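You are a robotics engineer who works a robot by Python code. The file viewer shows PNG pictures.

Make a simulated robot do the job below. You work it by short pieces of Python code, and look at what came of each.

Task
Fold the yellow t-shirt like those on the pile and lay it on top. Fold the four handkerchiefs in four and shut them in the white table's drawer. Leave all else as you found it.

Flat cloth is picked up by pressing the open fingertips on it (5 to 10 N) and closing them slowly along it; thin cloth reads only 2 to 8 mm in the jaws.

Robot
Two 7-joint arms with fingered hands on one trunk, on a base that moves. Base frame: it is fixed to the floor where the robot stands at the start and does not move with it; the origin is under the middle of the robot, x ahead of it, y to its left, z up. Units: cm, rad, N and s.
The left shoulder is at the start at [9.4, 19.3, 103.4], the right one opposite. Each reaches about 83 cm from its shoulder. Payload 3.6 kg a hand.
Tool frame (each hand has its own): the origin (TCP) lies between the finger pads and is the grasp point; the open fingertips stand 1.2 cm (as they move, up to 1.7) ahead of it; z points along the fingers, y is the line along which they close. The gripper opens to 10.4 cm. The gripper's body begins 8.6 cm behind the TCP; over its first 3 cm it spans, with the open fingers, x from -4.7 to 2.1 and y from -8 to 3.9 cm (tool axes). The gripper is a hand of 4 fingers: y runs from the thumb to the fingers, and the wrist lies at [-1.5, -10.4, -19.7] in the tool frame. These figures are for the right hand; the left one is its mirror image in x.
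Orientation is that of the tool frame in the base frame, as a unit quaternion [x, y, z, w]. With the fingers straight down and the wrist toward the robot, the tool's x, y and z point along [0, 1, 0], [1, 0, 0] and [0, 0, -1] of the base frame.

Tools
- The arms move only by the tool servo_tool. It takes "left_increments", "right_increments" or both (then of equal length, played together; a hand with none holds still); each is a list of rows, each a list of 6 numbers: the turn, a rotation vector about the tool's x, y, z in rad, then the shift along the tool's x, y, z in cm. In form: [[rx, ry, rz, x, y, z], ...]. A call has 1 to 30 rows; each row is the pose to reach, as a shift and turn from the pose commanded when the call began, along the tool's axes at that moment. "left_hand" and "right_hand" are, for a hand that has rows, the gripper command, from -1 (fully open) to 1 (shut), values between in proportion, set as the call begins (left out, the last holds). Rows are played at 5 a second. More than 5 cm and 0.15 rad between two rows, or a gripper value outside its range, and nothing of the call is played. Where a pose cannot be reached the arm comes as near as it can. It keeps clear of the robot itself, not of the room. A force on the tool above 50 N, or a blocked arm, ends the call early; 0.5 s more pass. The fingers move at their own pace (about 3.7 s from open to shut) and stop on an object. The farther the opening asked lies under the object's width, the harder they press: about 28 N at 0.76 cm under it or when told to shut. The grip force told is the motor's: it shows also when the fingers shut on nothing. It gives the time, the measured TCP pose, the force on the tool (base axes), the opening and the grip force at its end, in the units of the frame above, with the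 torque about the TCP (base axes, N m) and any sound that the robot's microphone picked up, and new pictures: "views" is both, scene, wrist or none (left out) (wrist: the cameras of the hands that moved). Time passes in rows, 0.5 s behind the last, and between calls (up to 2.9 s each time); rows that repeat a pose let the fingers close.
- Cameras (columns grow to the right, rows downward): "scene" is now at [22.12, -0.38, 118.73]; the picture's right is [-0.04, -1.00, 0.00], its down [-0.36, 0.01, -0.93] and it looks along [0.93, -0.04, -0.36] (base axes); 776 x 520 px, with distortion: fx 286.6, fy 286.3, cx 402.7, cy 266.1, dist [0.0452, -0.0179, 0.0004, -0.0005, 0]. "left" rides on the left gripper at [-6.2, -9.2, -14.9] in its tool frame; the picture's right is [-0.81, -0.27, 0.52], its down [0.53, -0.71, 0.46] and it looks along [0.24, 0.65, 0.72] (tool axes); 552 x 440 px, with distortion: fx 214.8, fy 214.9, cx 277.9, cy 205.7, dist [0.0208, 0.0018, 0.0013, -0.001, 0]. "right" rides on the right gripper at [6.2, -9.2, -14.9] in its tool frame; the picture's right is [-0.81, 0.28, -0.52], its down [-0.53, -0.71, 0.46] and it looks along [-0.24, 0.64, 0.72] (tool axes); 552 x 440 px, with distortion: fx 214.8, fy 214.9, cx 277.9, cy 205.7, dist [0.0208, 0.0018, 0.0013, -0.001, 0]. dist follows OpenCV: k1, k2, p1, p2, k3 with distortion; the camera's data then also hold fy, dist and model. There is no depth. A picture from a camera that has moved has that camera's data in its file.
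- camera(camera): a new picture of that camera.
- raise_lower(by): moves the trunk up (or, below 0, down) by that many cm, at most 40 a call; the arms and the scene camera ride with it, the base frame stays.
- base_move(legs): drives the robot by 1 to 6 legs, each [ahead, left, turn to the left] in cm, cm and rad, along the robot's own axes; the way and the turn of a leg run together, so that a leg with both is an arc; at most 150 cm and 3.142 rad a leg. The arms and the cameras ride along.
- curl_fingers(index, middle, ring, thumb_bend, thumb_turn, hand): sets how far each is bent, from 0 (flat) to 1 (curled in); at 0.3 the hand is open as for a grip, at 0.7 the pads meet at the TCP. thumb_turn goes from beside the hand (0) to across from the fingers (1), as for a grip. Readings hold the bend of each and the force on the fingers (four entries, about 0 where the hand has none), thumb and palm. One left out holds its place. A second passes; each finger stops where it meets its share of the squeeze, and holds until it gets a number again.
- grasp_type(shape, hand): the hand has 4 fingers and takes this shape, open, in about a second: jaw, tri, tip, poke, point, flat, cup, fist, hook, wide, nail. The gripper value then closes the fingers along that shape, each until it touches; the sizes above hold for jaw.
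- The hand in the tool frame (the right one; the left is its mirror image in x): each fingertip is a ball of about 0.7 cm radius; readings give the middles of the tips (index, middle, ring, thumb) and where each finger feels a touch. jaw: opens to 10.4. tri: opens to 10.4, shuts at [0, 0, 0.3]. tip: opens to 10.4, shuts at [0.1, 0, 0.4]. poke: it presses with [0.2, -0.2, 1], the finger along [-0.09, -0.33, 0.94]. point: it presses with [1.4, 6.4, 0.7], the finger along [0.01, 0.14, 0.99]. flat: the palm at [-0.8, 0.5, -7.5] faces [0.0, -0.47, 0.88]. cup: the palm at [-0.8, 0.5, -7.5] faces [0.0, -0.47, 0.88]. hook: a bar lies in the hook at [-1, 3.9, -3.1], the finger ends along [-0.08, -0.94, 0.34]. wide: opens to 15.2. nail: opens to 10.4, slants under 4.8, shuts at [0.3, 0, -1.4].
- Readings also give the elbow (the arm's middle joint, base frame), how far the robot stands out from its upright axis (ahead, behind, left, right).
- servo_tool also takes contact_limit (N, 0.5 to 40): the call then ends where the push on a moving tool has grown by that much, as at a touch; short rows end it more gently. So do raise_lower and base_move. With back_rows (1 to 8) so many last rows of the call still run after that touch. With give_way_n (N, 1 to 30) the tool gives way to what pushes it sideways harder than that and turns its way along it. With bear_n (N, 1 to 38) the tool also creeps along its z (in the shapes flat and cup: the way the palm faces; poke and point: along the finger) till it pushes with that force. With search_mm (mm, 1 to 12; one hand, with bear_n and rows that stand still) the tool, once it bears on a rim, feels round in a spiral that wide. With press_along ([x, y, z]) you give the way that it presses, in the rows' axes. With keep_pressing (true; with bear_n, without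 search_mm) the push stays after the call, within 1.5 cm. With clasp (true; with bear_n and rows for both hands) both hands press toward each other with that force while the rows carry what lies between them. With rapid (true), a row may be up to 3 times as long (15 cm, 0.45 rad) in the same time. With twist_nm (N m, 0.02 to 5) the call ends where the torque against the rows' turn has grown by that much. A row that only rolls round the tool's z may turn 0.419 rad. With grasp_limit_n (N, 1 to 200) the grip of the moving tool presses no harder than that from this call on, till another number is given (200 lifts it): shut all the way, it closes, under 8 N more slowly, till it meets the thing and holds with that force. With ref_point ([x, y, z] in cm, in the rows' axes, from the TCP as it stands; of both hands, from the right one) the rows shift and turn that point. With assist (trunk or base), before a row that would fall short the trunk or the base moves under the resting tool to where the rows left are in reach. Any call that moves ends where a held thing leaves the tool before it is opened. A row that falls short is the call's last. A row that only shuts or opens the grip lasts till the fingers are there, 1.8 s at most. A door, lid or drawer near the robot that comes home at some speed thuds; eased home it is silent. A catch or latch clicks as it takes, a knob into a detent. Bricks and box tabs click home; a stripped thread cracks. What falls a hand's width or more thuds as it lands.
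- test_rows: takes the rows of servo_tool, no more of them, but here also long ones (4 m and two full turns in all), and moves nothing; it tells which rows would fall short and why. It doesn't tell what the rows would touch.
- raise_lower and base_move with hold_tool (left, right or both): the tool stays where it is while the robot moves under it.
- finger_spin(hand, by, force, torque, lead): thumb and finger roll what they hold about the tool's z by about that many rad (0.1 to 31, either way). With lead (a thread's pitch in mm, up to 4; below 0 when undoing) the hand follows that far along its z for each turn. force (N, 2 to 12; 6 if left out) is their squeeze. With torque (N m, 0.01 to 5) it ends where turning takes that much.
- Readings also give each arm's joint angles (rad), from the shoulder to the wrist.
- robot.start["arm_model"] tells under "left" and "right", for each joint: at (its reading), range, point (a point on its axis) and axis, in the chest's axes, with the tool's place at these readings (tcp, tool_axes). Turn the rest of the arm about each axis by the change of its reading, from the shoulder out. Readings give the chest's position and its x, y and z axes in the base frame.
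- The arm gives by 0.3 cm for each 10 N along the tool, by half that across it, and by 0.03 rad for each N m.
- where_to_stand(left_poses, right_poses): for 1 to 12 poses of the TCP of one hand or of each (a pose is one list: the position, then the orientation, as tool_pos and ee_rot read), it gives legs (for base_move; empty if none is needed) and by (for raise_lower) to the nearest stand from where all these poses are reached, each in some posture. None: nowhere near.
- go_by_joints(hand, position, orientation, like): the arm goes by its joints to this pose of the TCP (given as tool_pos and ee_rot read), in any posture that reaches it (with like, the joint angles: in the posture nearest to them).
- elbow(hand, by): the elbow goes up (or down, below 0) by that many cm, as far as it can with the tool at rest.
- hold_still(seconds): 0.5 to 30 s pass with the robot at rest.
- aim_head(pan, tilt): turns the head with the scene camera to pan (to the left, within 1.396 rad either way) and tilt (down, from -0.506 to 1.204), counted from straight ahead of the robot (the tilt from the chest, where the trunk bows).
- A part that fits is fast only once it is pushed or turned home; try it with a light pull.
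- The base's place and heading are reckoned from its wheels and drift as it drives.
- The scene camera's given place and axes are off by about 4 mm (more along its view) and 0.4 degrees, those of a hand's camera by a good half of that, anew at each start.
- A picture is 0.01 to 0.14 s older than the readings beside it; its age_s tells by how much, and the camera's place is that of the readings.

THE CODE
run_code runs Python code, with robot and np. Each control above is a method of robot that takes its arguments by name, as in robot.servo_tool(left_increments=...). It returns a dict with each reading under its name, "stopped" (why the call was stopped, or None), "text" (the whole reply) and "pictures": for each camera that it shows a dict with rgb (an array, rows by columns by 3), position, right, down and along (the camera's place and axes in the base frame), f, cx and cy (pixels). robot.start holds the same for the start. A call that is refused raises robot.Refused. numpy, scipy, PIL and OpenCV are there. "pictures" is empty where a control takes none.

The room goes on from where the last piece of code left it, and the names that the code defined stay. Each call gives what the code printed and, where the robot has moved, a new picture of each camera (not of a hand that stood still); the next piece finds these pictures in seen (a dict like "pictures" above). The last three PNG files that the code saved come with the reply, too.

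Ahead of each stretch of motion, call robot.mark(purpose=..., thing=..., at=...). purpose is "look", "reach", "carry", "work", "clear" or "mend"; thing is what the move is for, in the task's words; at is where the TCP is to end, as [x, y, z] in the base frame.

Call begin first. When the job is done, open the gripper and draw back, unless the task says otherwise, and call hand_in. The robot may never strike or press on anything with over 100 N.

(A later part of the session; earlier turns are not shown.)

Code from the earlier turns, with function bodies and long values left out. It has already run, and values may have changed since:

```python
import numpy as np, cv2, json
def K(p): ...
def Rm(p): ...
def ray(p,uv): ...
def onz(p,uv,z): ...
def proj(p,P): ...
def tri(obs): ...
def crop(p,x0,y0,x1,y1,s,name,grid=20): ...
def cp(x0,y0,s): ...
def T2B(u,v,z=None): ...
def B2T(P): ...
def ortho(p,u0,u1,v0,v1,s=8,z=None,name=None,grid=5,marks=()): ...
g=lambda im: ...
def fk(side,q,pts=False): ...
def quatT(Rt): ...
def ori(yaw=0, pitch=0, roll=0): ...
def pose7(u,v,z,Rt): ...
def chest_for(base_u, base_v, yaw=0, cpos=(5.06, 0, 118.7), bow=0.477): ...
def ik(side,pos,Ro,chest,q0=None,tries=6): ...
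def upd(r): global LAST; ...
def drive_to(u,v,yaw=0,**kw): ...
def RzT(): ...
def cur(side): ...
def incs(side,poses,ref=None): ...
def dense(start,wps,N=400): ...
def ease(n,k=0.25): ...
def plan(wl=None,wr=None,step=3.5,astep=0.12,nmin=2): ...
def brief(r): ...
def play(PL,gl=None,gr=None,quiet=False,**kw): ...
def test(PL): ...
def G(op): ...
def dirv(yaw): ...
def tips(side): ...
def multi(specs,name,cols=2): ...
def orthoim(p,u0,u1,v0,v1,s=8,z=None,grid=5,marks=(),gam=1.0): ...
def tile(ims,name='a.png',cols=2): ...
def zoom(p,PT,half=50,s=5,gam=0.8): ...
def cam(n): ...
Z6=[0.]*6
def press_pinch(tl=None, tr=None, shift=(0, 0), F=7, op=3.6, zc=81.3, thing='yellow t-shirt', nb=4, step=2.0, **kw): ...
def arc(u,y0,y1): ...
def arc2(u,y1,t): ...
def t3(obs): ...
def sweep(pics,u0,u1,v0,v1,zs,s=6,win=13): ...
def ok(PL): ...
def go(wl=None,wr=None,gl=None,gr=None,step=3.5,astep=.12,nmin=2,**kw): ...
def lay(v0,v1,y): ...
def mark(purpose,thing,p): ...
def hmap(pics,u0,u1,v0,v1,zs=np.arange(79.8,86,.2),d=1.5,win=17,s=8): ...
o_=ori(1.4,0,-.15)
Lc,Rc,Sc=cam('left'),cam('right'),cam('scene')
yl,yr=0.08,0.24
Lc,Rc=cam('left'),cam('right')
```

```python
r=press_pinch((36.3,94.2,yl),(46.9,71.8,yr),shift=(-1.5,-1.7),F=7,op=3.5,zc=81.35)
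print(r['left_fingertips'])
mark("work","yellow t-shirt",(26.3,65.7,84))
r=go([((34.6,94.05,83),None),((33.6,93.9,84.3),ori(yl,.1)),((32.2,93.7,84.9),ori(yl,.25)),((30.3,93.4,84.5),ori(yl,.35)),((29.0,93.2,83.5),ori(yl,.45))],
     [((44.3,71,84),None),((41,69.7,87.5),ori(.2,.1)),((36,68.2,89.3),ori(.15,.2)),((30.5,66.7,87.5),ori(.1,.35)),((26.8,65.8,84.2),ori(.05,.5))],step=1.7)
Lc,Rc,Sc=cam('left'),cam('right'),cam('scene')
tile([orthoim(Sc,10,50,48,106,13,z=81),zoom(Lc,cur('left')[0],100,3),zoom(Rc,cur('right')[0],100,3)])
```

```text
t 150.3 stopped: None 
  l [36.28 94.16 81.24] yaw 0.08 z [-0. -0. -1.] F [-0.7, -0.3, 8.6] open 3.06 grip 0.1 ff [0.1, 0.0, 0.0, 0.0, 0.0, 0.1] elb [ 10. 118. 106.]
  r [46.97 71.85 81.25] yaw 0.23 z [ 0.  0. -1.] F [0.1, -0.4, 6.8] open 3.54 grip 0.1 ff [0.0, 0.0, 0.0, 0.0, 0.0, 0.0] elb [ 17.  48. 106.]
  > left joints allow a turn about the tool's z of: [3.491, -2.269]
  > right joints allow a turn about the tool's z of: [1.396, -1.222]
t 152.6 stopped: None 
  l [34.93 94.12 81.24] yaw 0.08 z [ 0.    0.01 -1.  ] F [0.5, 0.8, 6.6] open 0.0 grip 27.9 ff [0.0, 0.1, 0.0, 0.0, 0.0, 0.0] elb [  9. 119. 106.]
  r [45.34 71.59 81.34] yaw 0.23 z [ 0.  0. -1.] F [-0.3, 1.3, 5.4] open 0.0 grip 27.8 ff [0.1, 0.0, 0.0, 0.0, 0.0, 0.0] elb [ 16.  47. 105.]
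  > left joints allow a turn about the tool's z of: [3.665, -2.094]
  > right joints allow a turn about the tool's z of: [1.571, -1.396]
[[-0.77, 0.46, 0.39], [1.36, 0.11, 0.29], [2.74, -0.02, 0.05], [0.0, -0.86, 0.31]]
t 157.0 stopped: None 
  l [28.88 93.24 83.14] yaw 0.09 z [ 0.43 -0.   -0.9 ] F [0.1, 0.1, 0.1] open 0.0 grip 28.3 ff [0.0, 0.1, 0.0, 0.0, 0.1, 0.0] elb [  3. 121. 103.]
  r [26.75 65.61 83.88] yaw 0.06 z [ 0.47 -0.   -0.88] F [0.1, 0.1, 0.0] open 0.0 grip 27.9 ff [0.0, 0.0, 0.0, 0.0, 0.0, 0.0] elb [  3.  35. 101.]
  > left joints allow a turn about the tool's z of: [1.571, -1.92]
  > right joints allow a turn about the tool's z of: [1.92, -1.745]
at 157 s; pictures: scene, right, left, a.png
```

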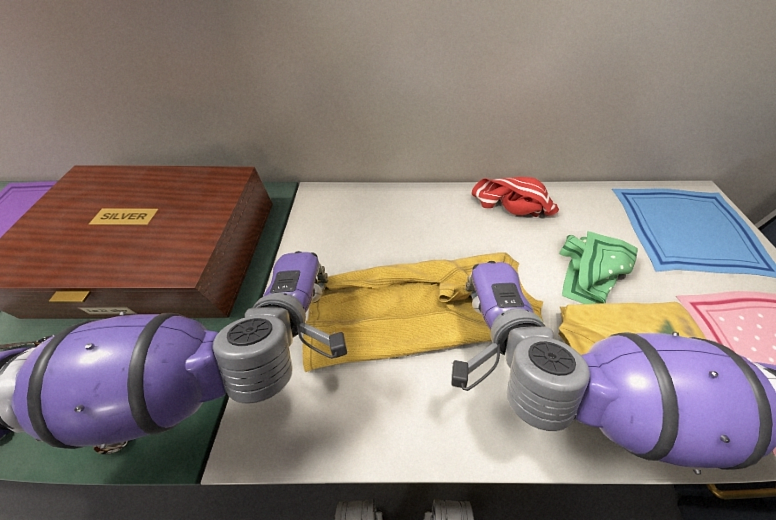

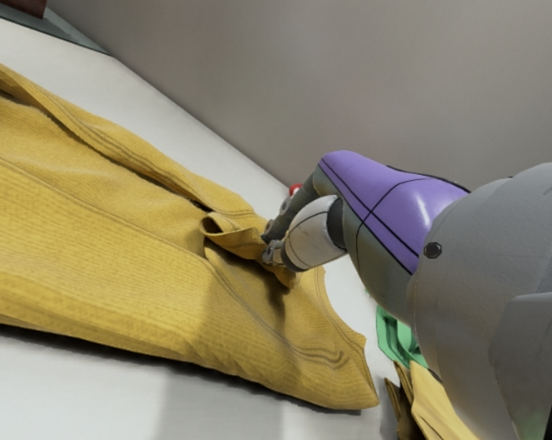

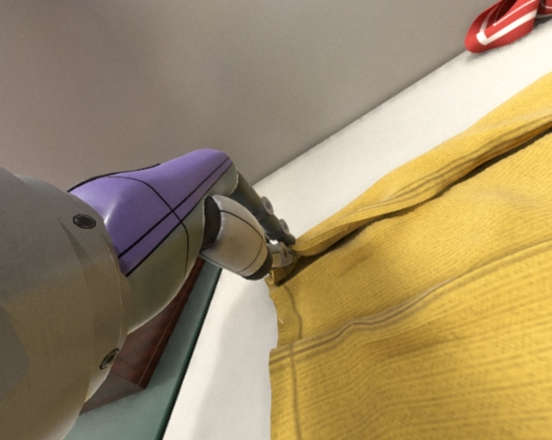

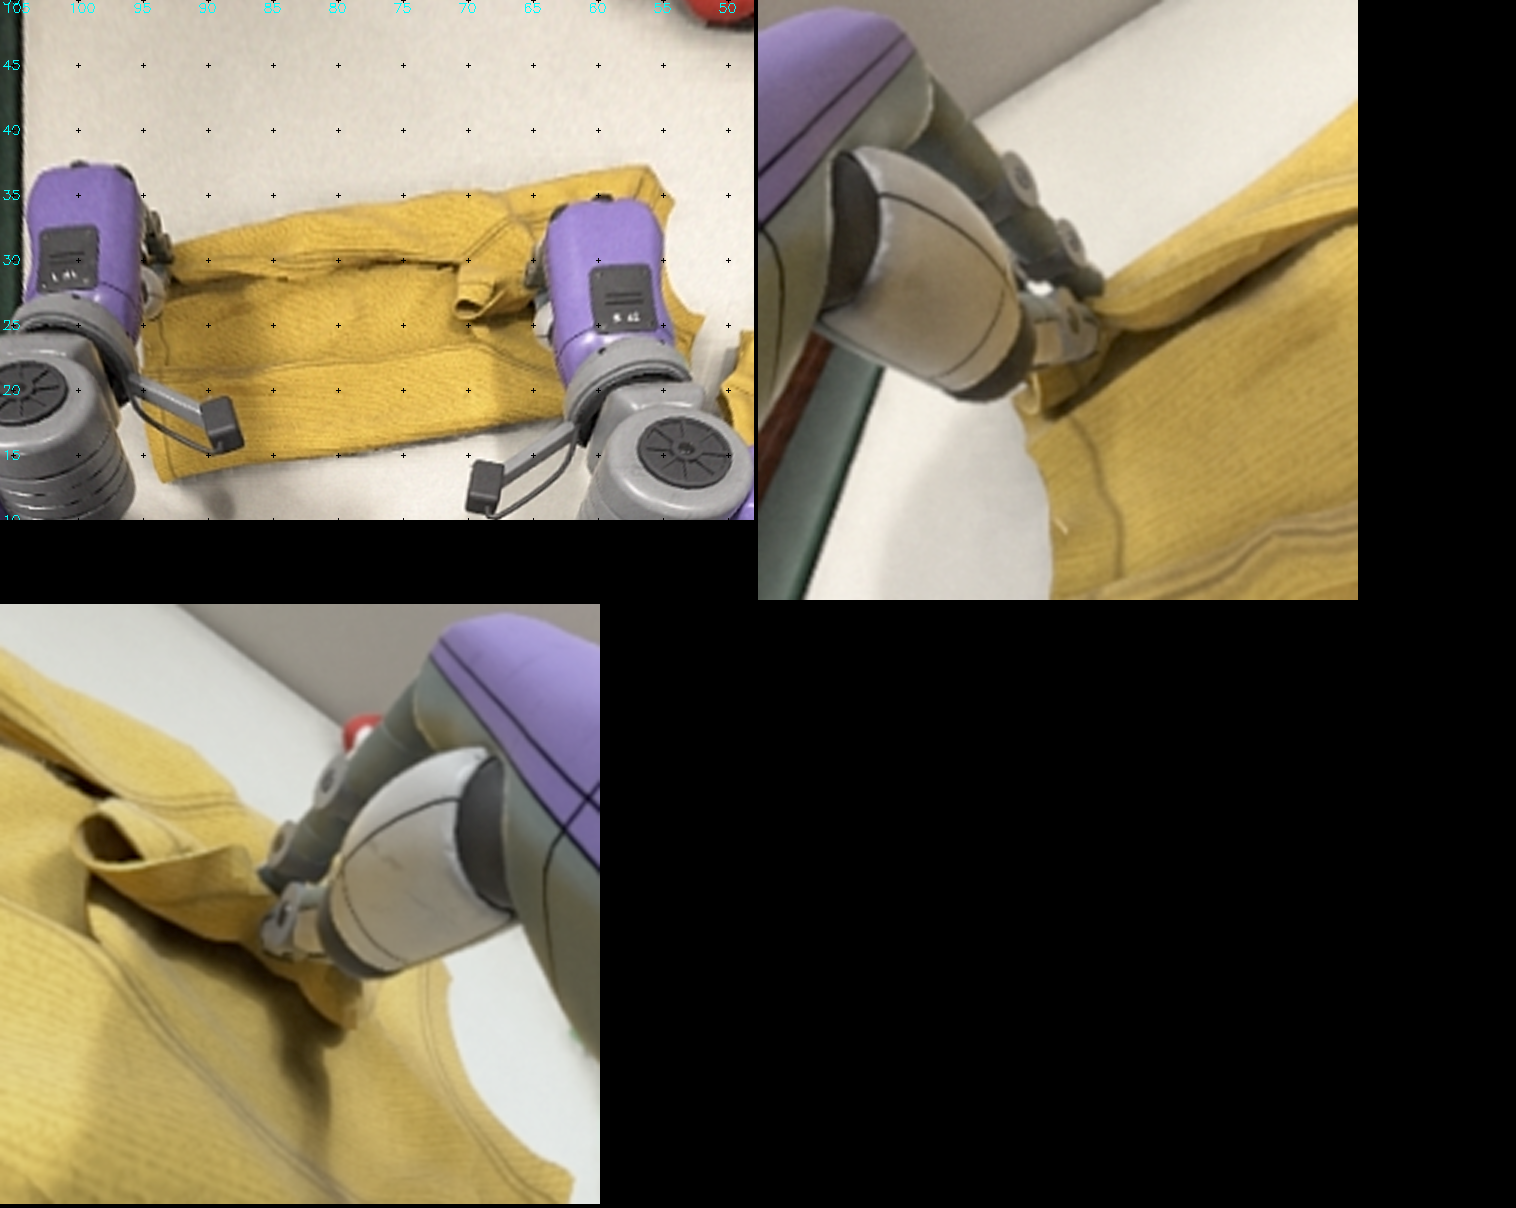

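```python
mark("work","yellow t-shirt",(20,64.8,83.4))
r=go([((28.0,93.1,83.1),None)],[((25.9,65.5,83.7),None)],step=.6,quiet=True)
r=go([((25.5,92.7,83.0),ori(yl,.15)),((22.5,92.3,82.8),ori(yl,-.12))],[((23,65.1,83.6),ori(.05,.2)),((19.8,64.6,83.4),ori(.05,-.1))],G(2.4),G(2.4),step=.8,nmin=8,quiet=True)
mark("clear","yellow t-shirt",(22,58,90))
r=go([((21.8,92.3,85.5),None),((30,94,91),ori(-.7))],[((19.2,64.4,86),None),((21,57,90),ori(1.0))],step=3)
Lc,Rc,Sc=cam('left'),cam('right'),cam('scene')
tile([orthoim(Sc,8,45,48,102,14,z=81),orthoim(Rc,8,45,48,102,14,z=81),orthoim(Lc,8,45,48,102,14,z=81)])
```

```text
TEST FAIL 12 rows: right hand would fall short: row 3, 4, 5, 6 (row 3: joint 4 at its end (1 is at the shoulder); short by 0.7 cm and 0.035 rad; another posture of the arm reaches the last pose; with assist the robot looks for a place from which the rows are in reach)
Traceback (most recent call last):
  File "code56", line 6, in <module>
    r=go([((21.8,92.3,85.5),None),((30,94,91),ori(-.7))],[((19.2,64.4,86),None),((21,57,90),ori(1.0))],step=3)
  File "code41", line 10, in go
    if not ok(PL): raise RuntimeError('not in reach')
                   ^^^^^^^^^^^^^^^^^^^^^^^^^^^^^^^^^^
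RuntimeError: not in reach
at 160 s; pictures: scene, right, left
```

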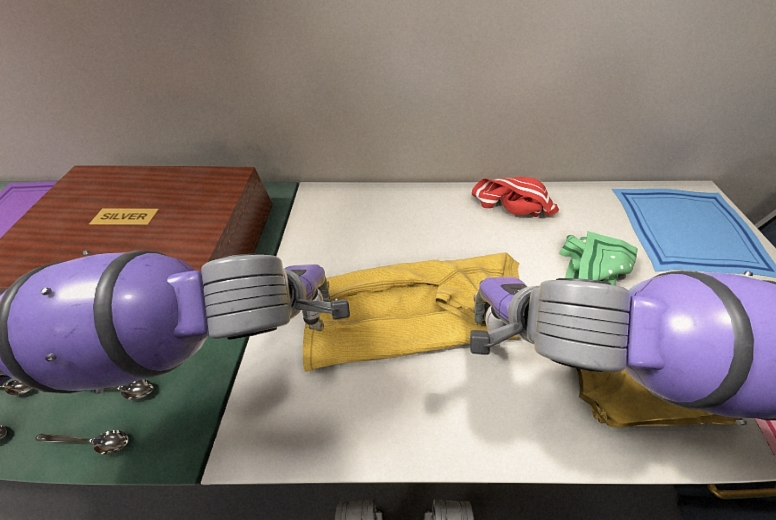

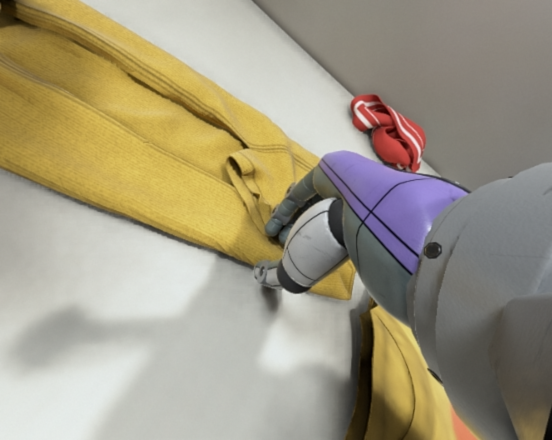

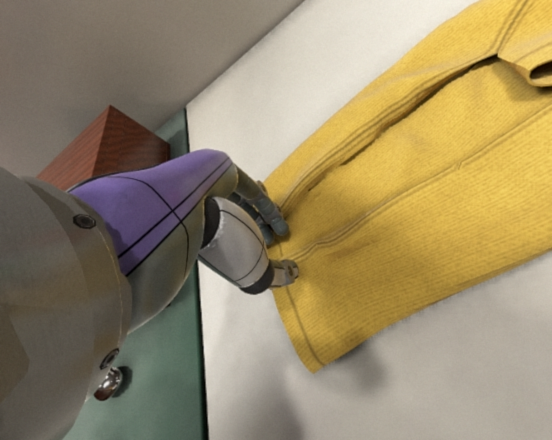

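```python
r=go([((22.3,92.3,85.5),ori(-.1,-.15)),((29,94,91),ori(-.7))],[((20,64.4,85.5),ori(.35,-.15)),((22,59,90),ori(1.3))],step=3)
Lc,Rc,Sc=cam('left'),cam('right'),cam('scene')
tile([orthoim(Sc,8,45,48,102,14,z=81),orthoim(Rc,8,45,48,102,14,z=81),orthoim(Lc,8,45,48,102,14,z=81)])
```

```text
t 163.4 stopped: None 
  l [28.99 94.04 90.98] yaw -0.70 z [-0. -0. -1.] F [-0.1, 0.0, -0.2] open 2.52 grip 0.0 ff [0.0, 0.1, 0.0, 0.0, 0.1, 0.0] elb [  4. 124. 112.]
  r [22.06 58.98 90.  ] yaw 1.30 z [ 0.    0.01 -1.  ] F [-0.1, 0.3, 0.1] open 2.46 grip 0.0 ff [0.0, 0.1, 0.0, 0.0, 0.1, 0.0] elb [ -1.  29. 114.]
  > left joints allow a turn about the tool's z of: [3.316, -2.443]
  > right joints allow a turn about the tool's z of: [1.047, -3.142]
at 163 s; pictures: scene, right, left, a.png
```

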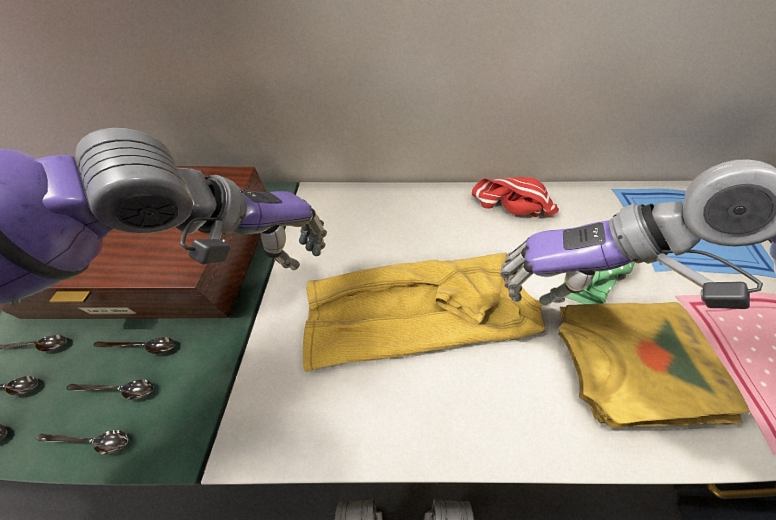

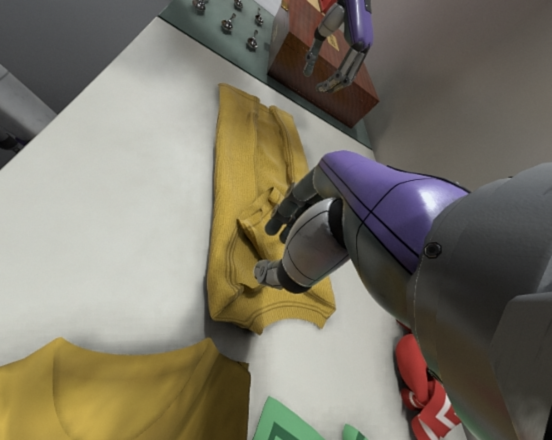

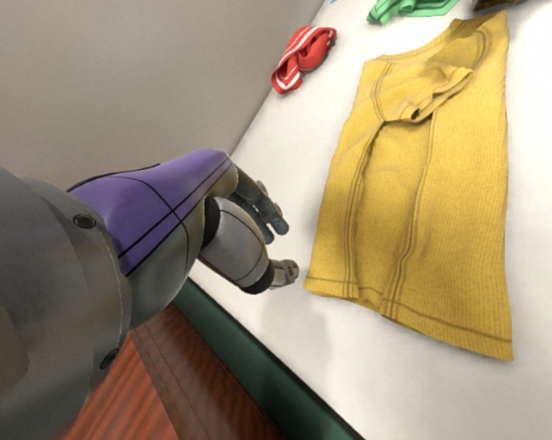

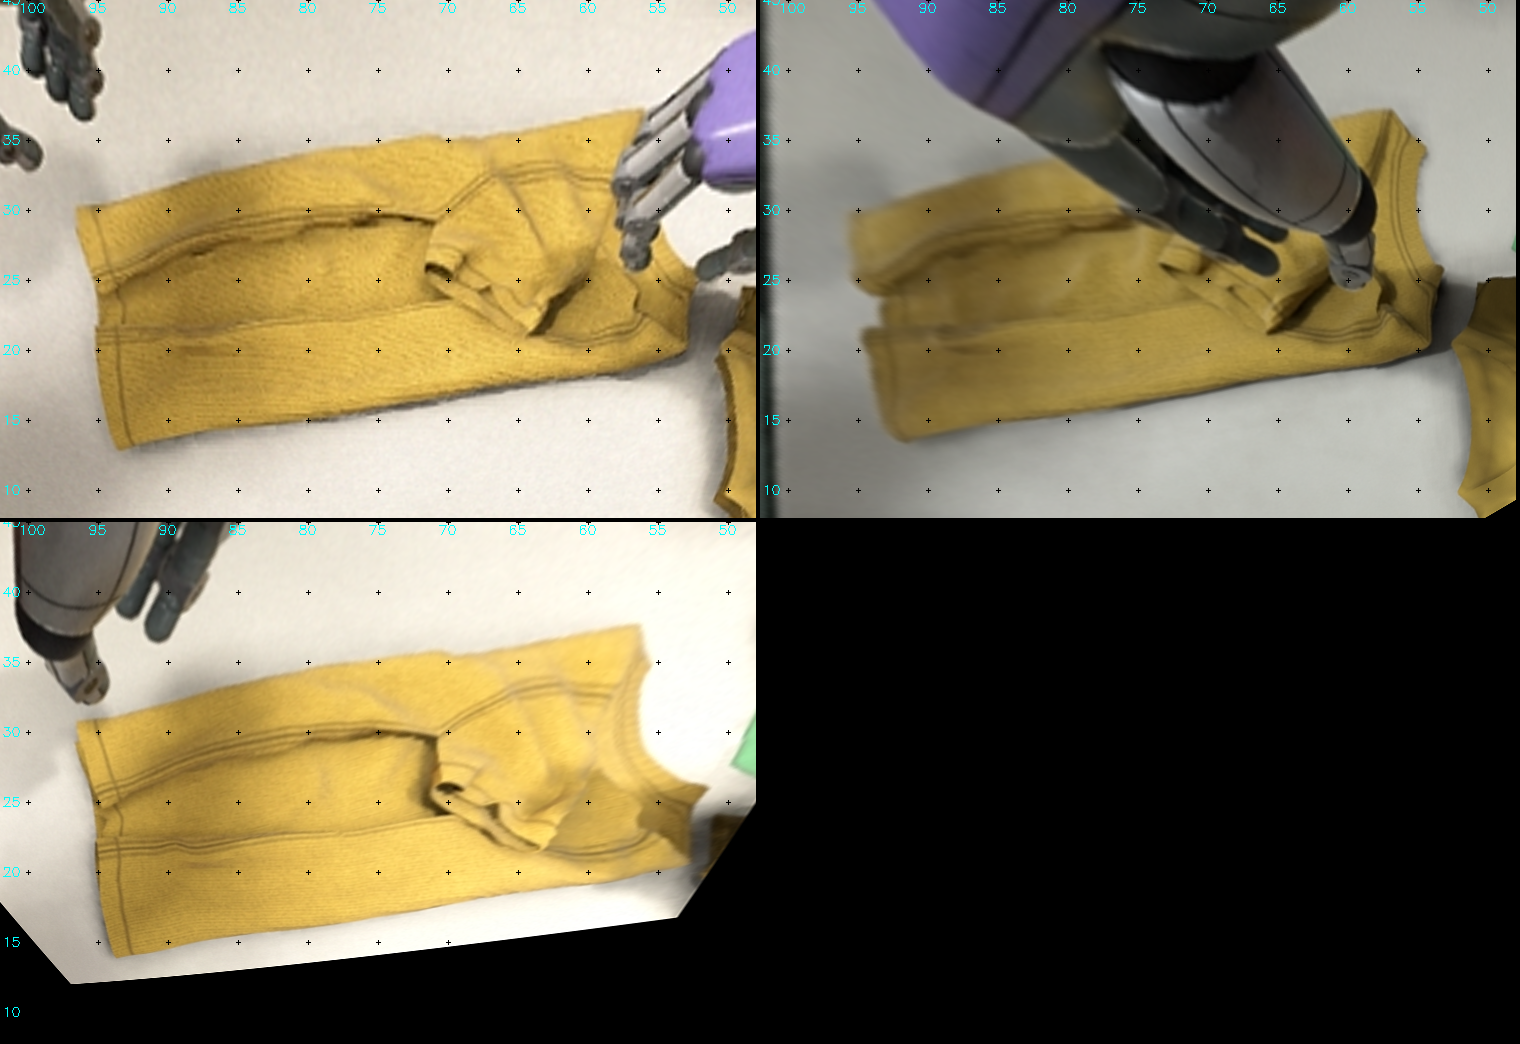

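```python
MEND=False
yl,yr=-1.38,1.55
mark("reach","yellow t-shirt",(21.25,56.5,85))
r=go([((33,78,91),ori(-1.1)),((35.3,61,88),ori(yl)),((35.3,58.1,85),None)],[((21.6,57.5,88),ori(yr)),((21.25,56.6,85),None)],G(3.6),G(3.6),step=3.5)
Lc,Rc=cam('left'),cam('right');mk=list(tips('left'))+list(tips('right'))
tile([orthoim(Lc,15,42,46,70,20,z=80.8,marks=mk),orthoim(Rc,15,42,46,70,20,z=80.8,marks=mk),zoom(cam('scene'),(22,55,82),50,5)],cols=3)
```

```text
t 166.9 stopped: None 
  l [35.18 58.1  84.98] yaw -1.39 z [-0.  0. -1.] F [-0.1, 0.2, 0.0] open 3.63 grip 0.1 ff [0.0, 0.0, 0.1, 0.0, 0.0, 0.0] elb [ 19.  93. 108.]
  r [21.25 56.6  84.99] yaw 1.55 z [-0.  0. -1.] F [-0.3, 0.4, 0.1] open 3.51 grip 0.0 ff [0.0, 0.0, 0.0, 0.0, 0.1, 0.0] elb [  0.  29. 112.]
  > left joints allow a turn about the tool's z of: [0.524, -1.222]
  > right joints allow a turn about the tool's z of: [2.967, -1.745]
at 167 s; pictures: scene, right, left, a.png
```

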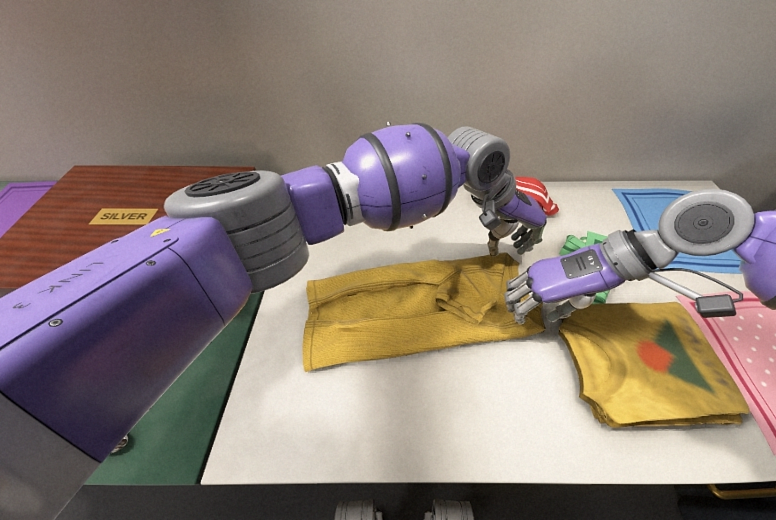

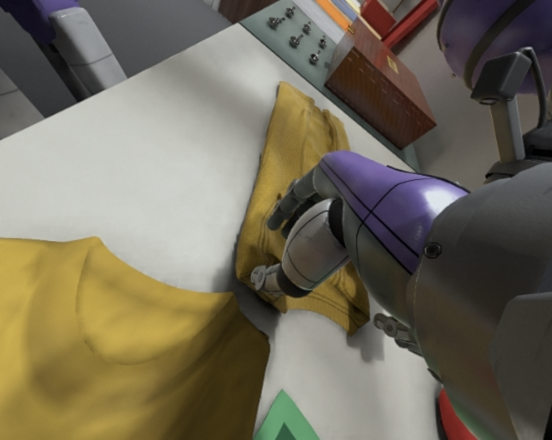

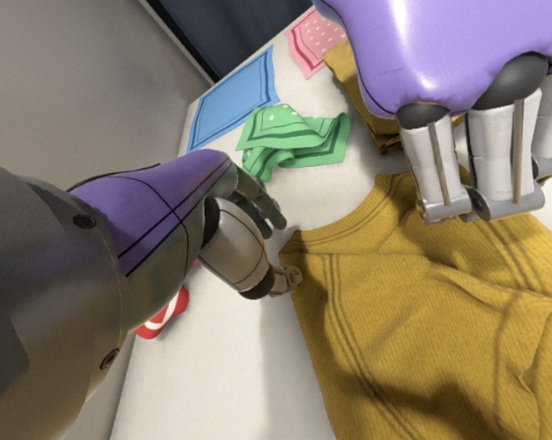

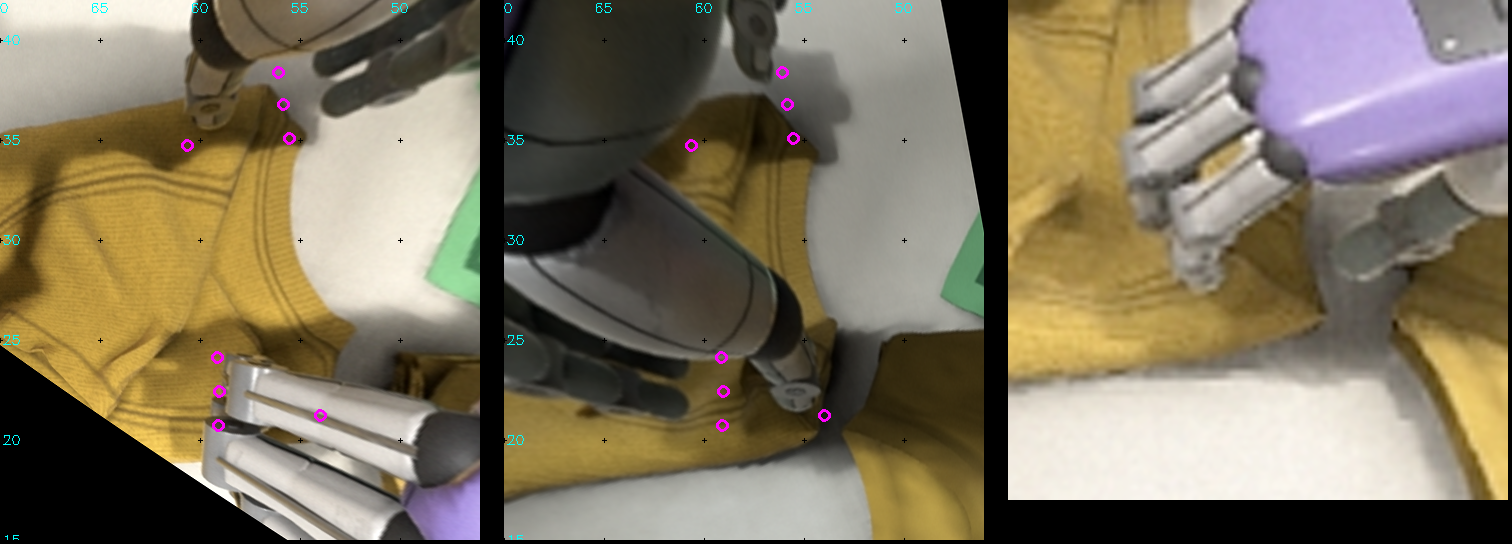

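```python
r=press_pinch((35.3,58.3,yl),(21.6,56.7,yr),shift=(-1.7,1.7),F=7,op=3.6,zc=81.5,nb=5)
mark("work","yellow t-shirt",(19,73.5,94.5))
ax=np.array([-0.158,0.987]);nx=np.array([0.987,0.158])
def tn(t,n,z): p=t*ax+n*nx;return (p[0],p[1],z)
tl0,nl0=cur('left')[0][:2]@ax,cur('left')[0][:2]@nx;tr0,nr0=cur('right')[0][:2]@ax,cur('right')[0][:2]@nx
print(tl0,nl0,tr0,nr0)
r=go([(tn(tl0+1,nl0,84),None),(tn(tl0+4.5,nl0,89),None),(tn(tl0+10,nl0,93),None),(tn(tl0+16,nl0,94.5),ori(-1.35,0,-.1))],
     [(tn(tr0+1,nr0,84),None),(tn(tr0+4.5,nr0,89),None),(tn(tr0+10,nr0,93),None),(tn(tr0+16,nr0,94.5),ori(1.5,0,-.1))],step=2.0)
Lc,Rc,Sc=cam('left'),cam('right'),cam('scene')
tile([zoom(Lc,cur('left')[0]-[5,0,5],150,2),zoom(Rc,cur('right')[0]-[-3,0,5],150,2),zoom(Sc,(25,78,86),100,3)],cols=3)
```

```text
t 169.3 stopped: None 
  l [35.26 58.22 81.44] yaw -1.38 z [-0.    0.01 -1.  ] F [-0.5, 0.4, 7.5] open 3.54 grip 0.0 ff [0.0, 0.0, 0.1, 0.1, 0.0, 0.0] elb [ 18.  92. 106.]
  r [21.55 56.7  81.39] yaw 1.55 z [-0. -0. -1.] F [-0.3, 1.0, 6.2] open 3.6 grip 0.1 ff [0.1, 0.0, 0.0, 0.0, 0.4, 0.0] elb [  1.  30. 111.]
  > left joints allow a turn about the tool's z of: [0.349, -1.222]
  > right joints allow a turn about the tool's z of: [2.443, -1.745]
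t 171.7 stopped: None 
  l [34.86 59.76 81.49] yaw -1.38 z [ 0. -0. -1.] F [-1.6, -1.2, 7.4] open 0.0 grip 27.7 ff [0.0, 0.0, 0.0, 0.0, 0.1, 0.0] elb [ 18.  94. 105.]
  r [21.61 58.28 81.44] yaw 1.55 z [ 0.   -0.01 -1.  ] F [-0.6, -2.2, 8.5] open 0.0 grip 28.0 ff [0.0, 0.0, 0.0, 0.0, 0.0, 0.1] elb [  2.  31. 110.]
  > left joints allow a turn about the tool's z of: [0.524, -1.222]
  > right joints allow a turn about the tool's z of: [2.967, -1.745]
53.474490345088576 43.845959904040505 54.10803036019067 30.536224472869666
t 175.4 stopped: None 
  l [32.37 75.68 94.15] yaw -1.35 z [ 0.  -0.1 -1. ] F [-0.4, -0.2, -0.2] open 0.0 grip 27.7 ff [0.0, 0.0, 0.0, 0.1, 0.0, 0.0] elb [ 16. 112. 110.]
  r [19.04 74.06 94.23] yaw 1.50 z [ 0.   -0.09 -1.  ] F [0.3, 0.3, 0.2] open 0.0 grip 27.7 ff [0.1, 0.0, 0.0, 0.1, 0.0, 0.0] elb [ 12.  38. 112.]
  > left joints allow a turn about the tool's z of: [2.618, -1.222]
  > right joints allow a turn about the tool's z of: [0.698, -1.745]
at 176 s; pictures: scene, right, left, a.png
```

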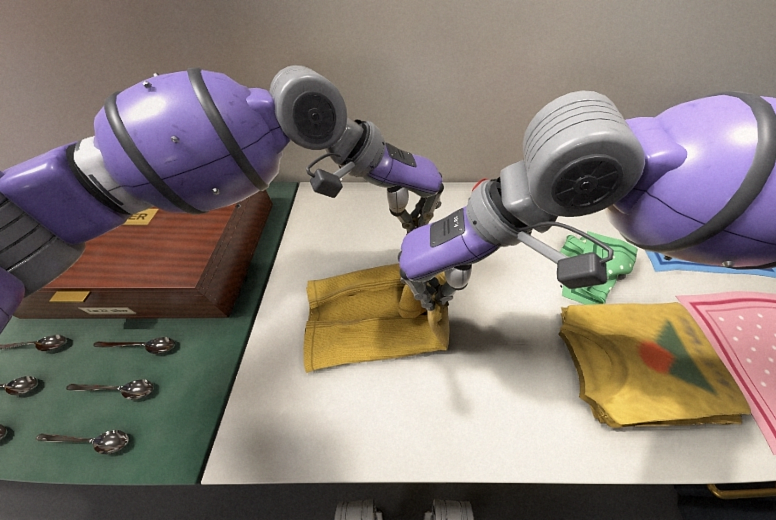

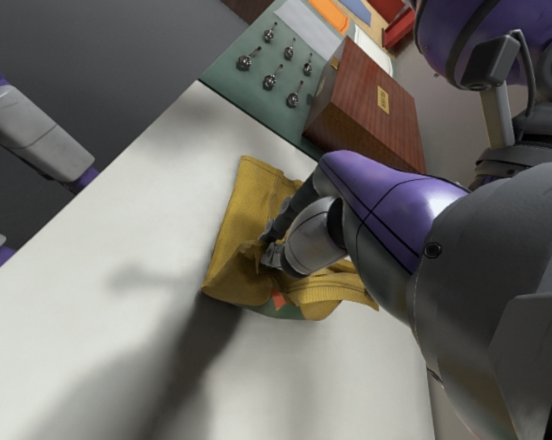

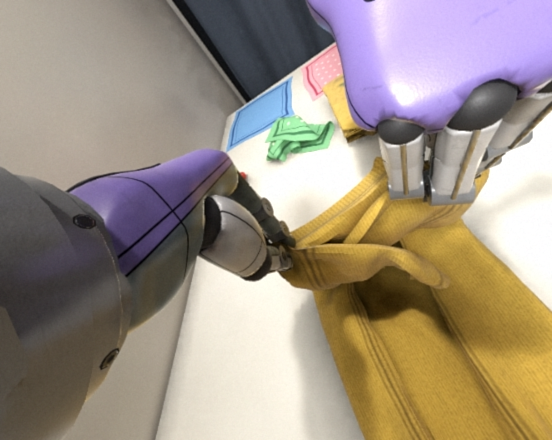

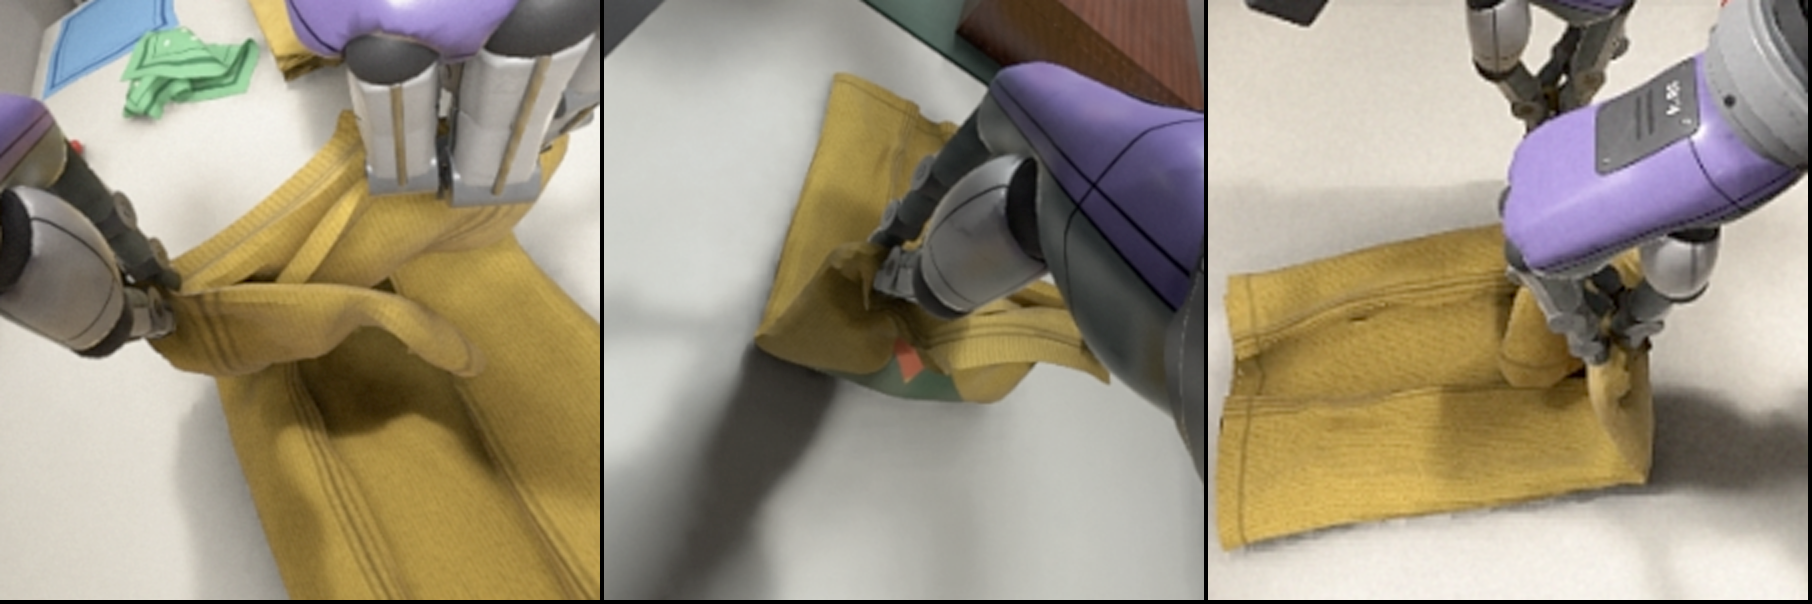

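```python
mark("work","yellow t-shirt",tn(87,30.4,84.2))
r=go([(tn(76,43.9,93),None),(tn(82,44,89.5),ori(-1.35,0,-.25)),(tn(86.6,44,84.2),ori(-1.35,0,-.35))],
     [(tn(76.6,30.4,93),None),(tn(82.6,30.3,89.5),ori(1.5,0,-.3)),(tn(87.2,30.3,84.2),ori(1.5,0,-.4))],step=1.8)
Lc,Rc,Sc=cam('left'),cam('right'),cam('scene')
tile([orthoim(Sc,8,42,66,104,14,z=82),orthoim(Rc,8,42,66,104,14,z=82),orthoim(Lc,8,42,66,104,14,z=81)],cols=3)
```

```text
t 179.2 stopped: None 
  l [29.65 92.4  84.18] yaw -1.33 z [ 0.   -0.35 -0.94] F [-0.3, -0.2, 0.2] open 0.0 grip 28.2 ff [0.0, 0.1, 0.1, 0.1, 0.0, 0.0] elb [  4. 122. 105.]
  r [16.13 90.81 84.2 ] yaw 1.50 z [ 0.   -0.39 -0.92] F [0.7, -0.2, 0.2] open 0.0 grip 27.3 ff [0.0, 0.1, 0.1, 0.0, 0.0, 0.0] elb [ 20.  60. 108.]
  > left joints allow a turn about the tool's z of: [2.443, -0.524]
  > right joints allow a turn about the tool's z of: [1.571, -1.571]
at 179 s; pictures: scene, right, left, a.png
```

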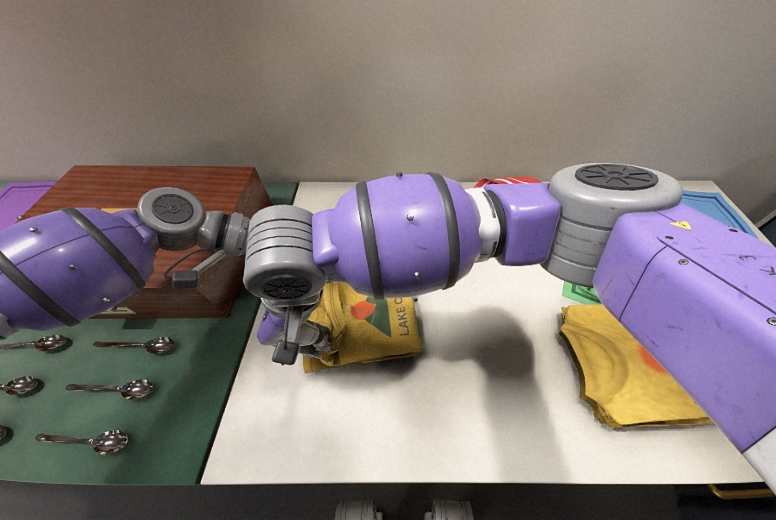

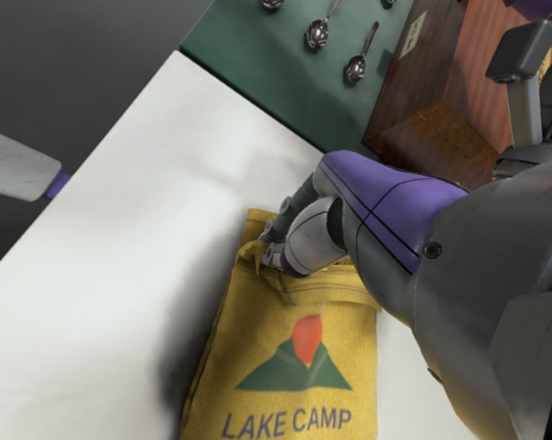

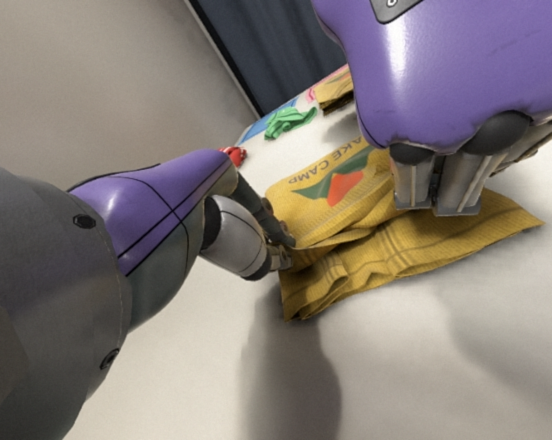

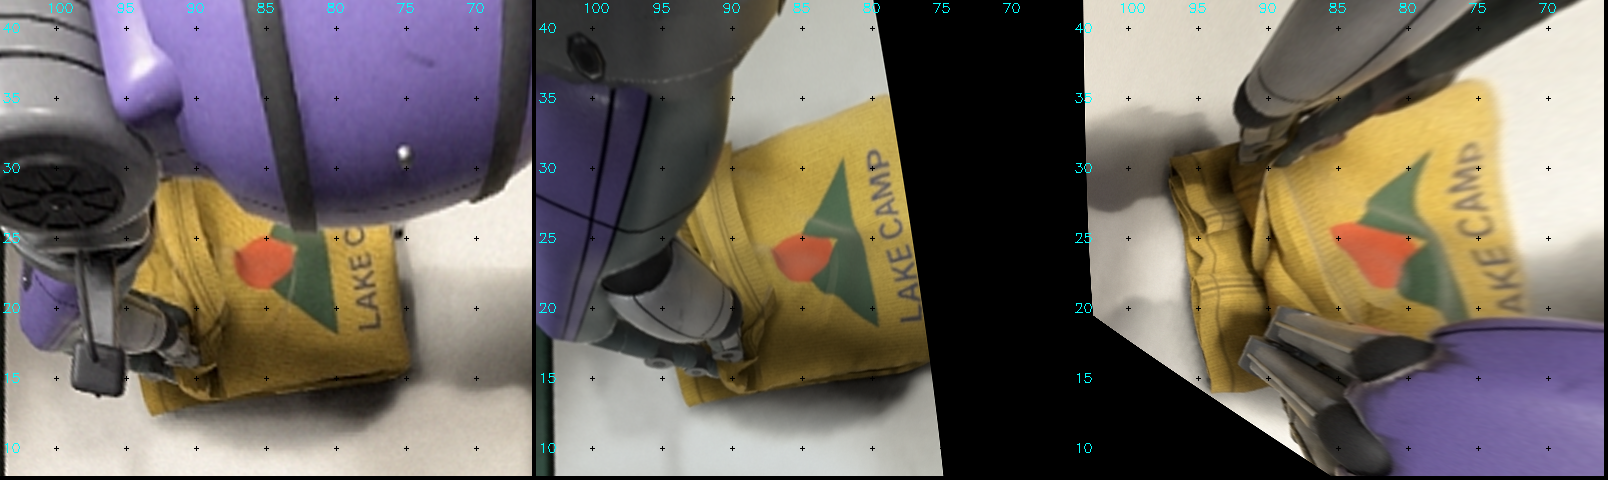

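```python
mark("work","yellow t-shirt",tn(93,30.3,83.3))
r=go([(tn(89.5,43.8,83.8),ori(-1.35,0,-.15)),(tn(93,43.5,83.3),ori(-1.35,0,.1))],
     [(tn(90,30.4,83.8),ori(1.5,0,-.2)),(tn(93.5,30.5,83.3),ori(1.5,0,.05))],G(2.4),G(2.4),step=.8,nmin=8,quiet=True)
mark("clear","yellow t-shirt",tn(90,30,89))
r=go([(tn(93.3,43.5,85.5),None),(tn(91,44,90),ori(-1.3))],[(tn(93.8,30.5,85.5),None),(tn(88,29,90),ori(1.5))],step=2.5)
Lc,Rc,Sc=cam('left'),cam('right'),cam('scene')
tile([orthoim(Sc,8,42,66,104,14,z=82),orthoim(Rc,8,42,66,104,14,z=82),orthoim(Lc,8,42,66,104,14,z=82)],cols=3)
```

```text
t 183.5 stopped: None 
  l [29.08 96.72 89.98] yaw -1.30 z [-0.    0.01 -1.  ] F [0.1, 0.2, 0.0] open 2.61 grip 0.0 ff [0.0, 0.1, 0.1, 0.0, 0.0, 0.1] elb [  4. 124. 111.]
  r [14.74 91.44 90.04] yaw 1.50 z [-0. -0. -1.] F [0.1, 0.5, -0.1] open 2.58 grip 0.1 ff [0.0, 0.0, 0.0, 0.0, 0.1, 0.0] elb [ 18.  52. 107.]
  > left joints allow a turn about the tool's z of: [2.793, -2.967]
  > right joints allow a turn about the tool's z of: [2.443, -3.316]
at 184 s; pictures: scene, right, left, a.png
```

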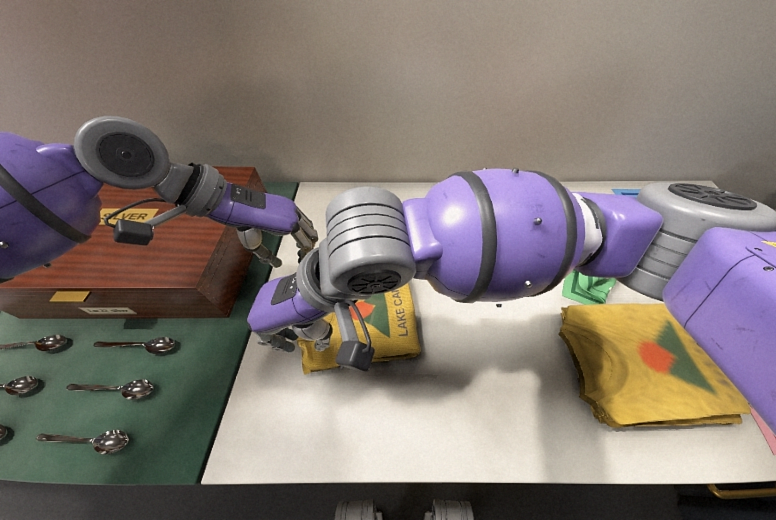

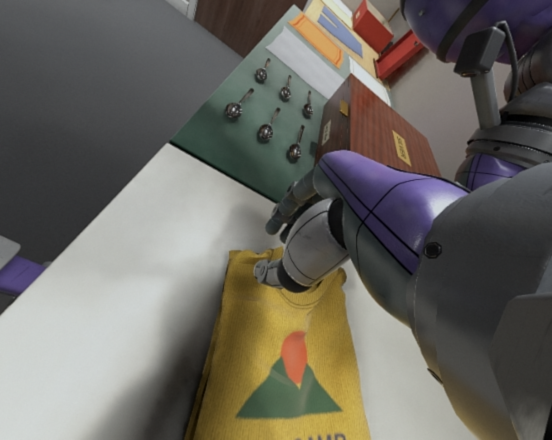

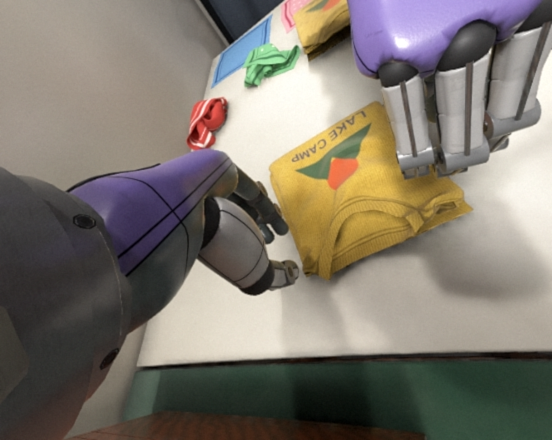

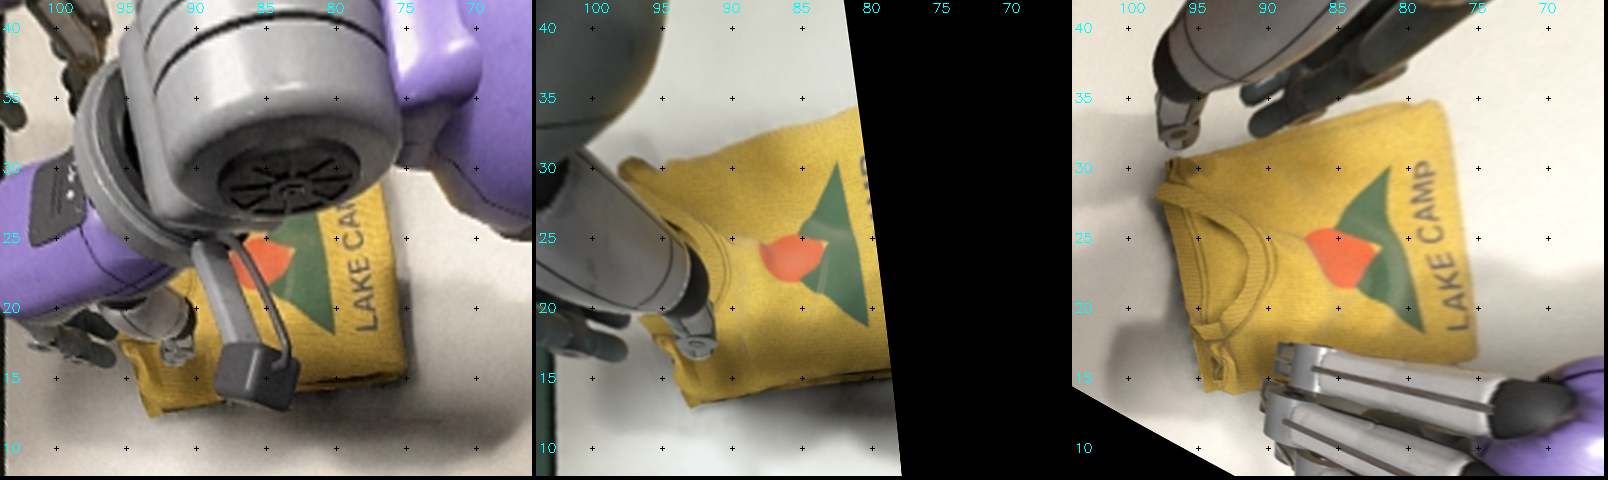

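```python
def press_pinch2(W,shift,F=7,op=3.6,nb=5,thing="yellow t-shirt",step=1.5,**kw):
    # W: {side:[waypoints]} ending about 0.4 cm over the contact; shift: {side: cm along tool y while closing}
    s0='right' if 'right' in W else 'left';p=W[s0][-1][0]
    mark("reach",thing,p)
    r=go(W.get('left'),W.get('right'),step=step,quiet=True)
    if r['stopped']:return r
    r=upd(robot.servo_tool(**{s+'_increments':[Z6]*nb for s in W},bear_n=F));brief(r)
    mark("work",thing,p)
    n=int(np.ceil(op/2.8*5))+2;a={}
    for s in W:
        a[s+'_increments']=[[0,0,0,0,shift[s]*min(1,(i+1)/(n-2.5)),0] for i in range(n)];a[s+'_hand']=1
    r=upd(robot.servo_tool(**a,bear_n=F,**kw));brief(r);return r
ol,or_=ori(-1.38,0,-.08),ori(1.62,0,-.08)
mark("reach","yellow t-shirt",tn(88.8,29.9,85))
r=go([(tn(89.8,43.0,85.5),ol)],[(tn(88.8,29.9,85.5),or_)],G(3.7),G(3.7),step=1.3)
Lc,Rc=cam('left'),cam('right');mk=list(tips('left'))+list(tips('right'))
tile([orthoim(Lc,8,36,82,104,20,z=81,marks=mk),orthoim(Rc,8,36,82,104,20,z=81,marks=mk)])
```

```text
t 184.9 stopped: None 
  l [28.22 95.43 85.41] yaw -1.38 z [ 0.   -0.08 -1.  ] F [-0.2, 0.1, 0.1] open 3.72 grip 0.0 ff [0.0, 0.0, 0.0, 0.1, 0.0, 0.0] elb [  4. 123. 109.]
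  r [15.54 92.36 85.48] yaw 1.62 z [ 0.01 -0.08 -1.  ] F [0.0, 0.3, 0.3] open 3.69 grip 0.2 ff [0.1, 0.0, 0.1, 0.1, 0.0, 0.0] elb [ 19.  55. 106.]
  > left joints allow a turn about the tool's z of: [2.618, -1.222]
  > right joints allow a turn about the tool's z of: [2.269, -1.92]
at 185 s; pictures: scene, right, left, a.png
```

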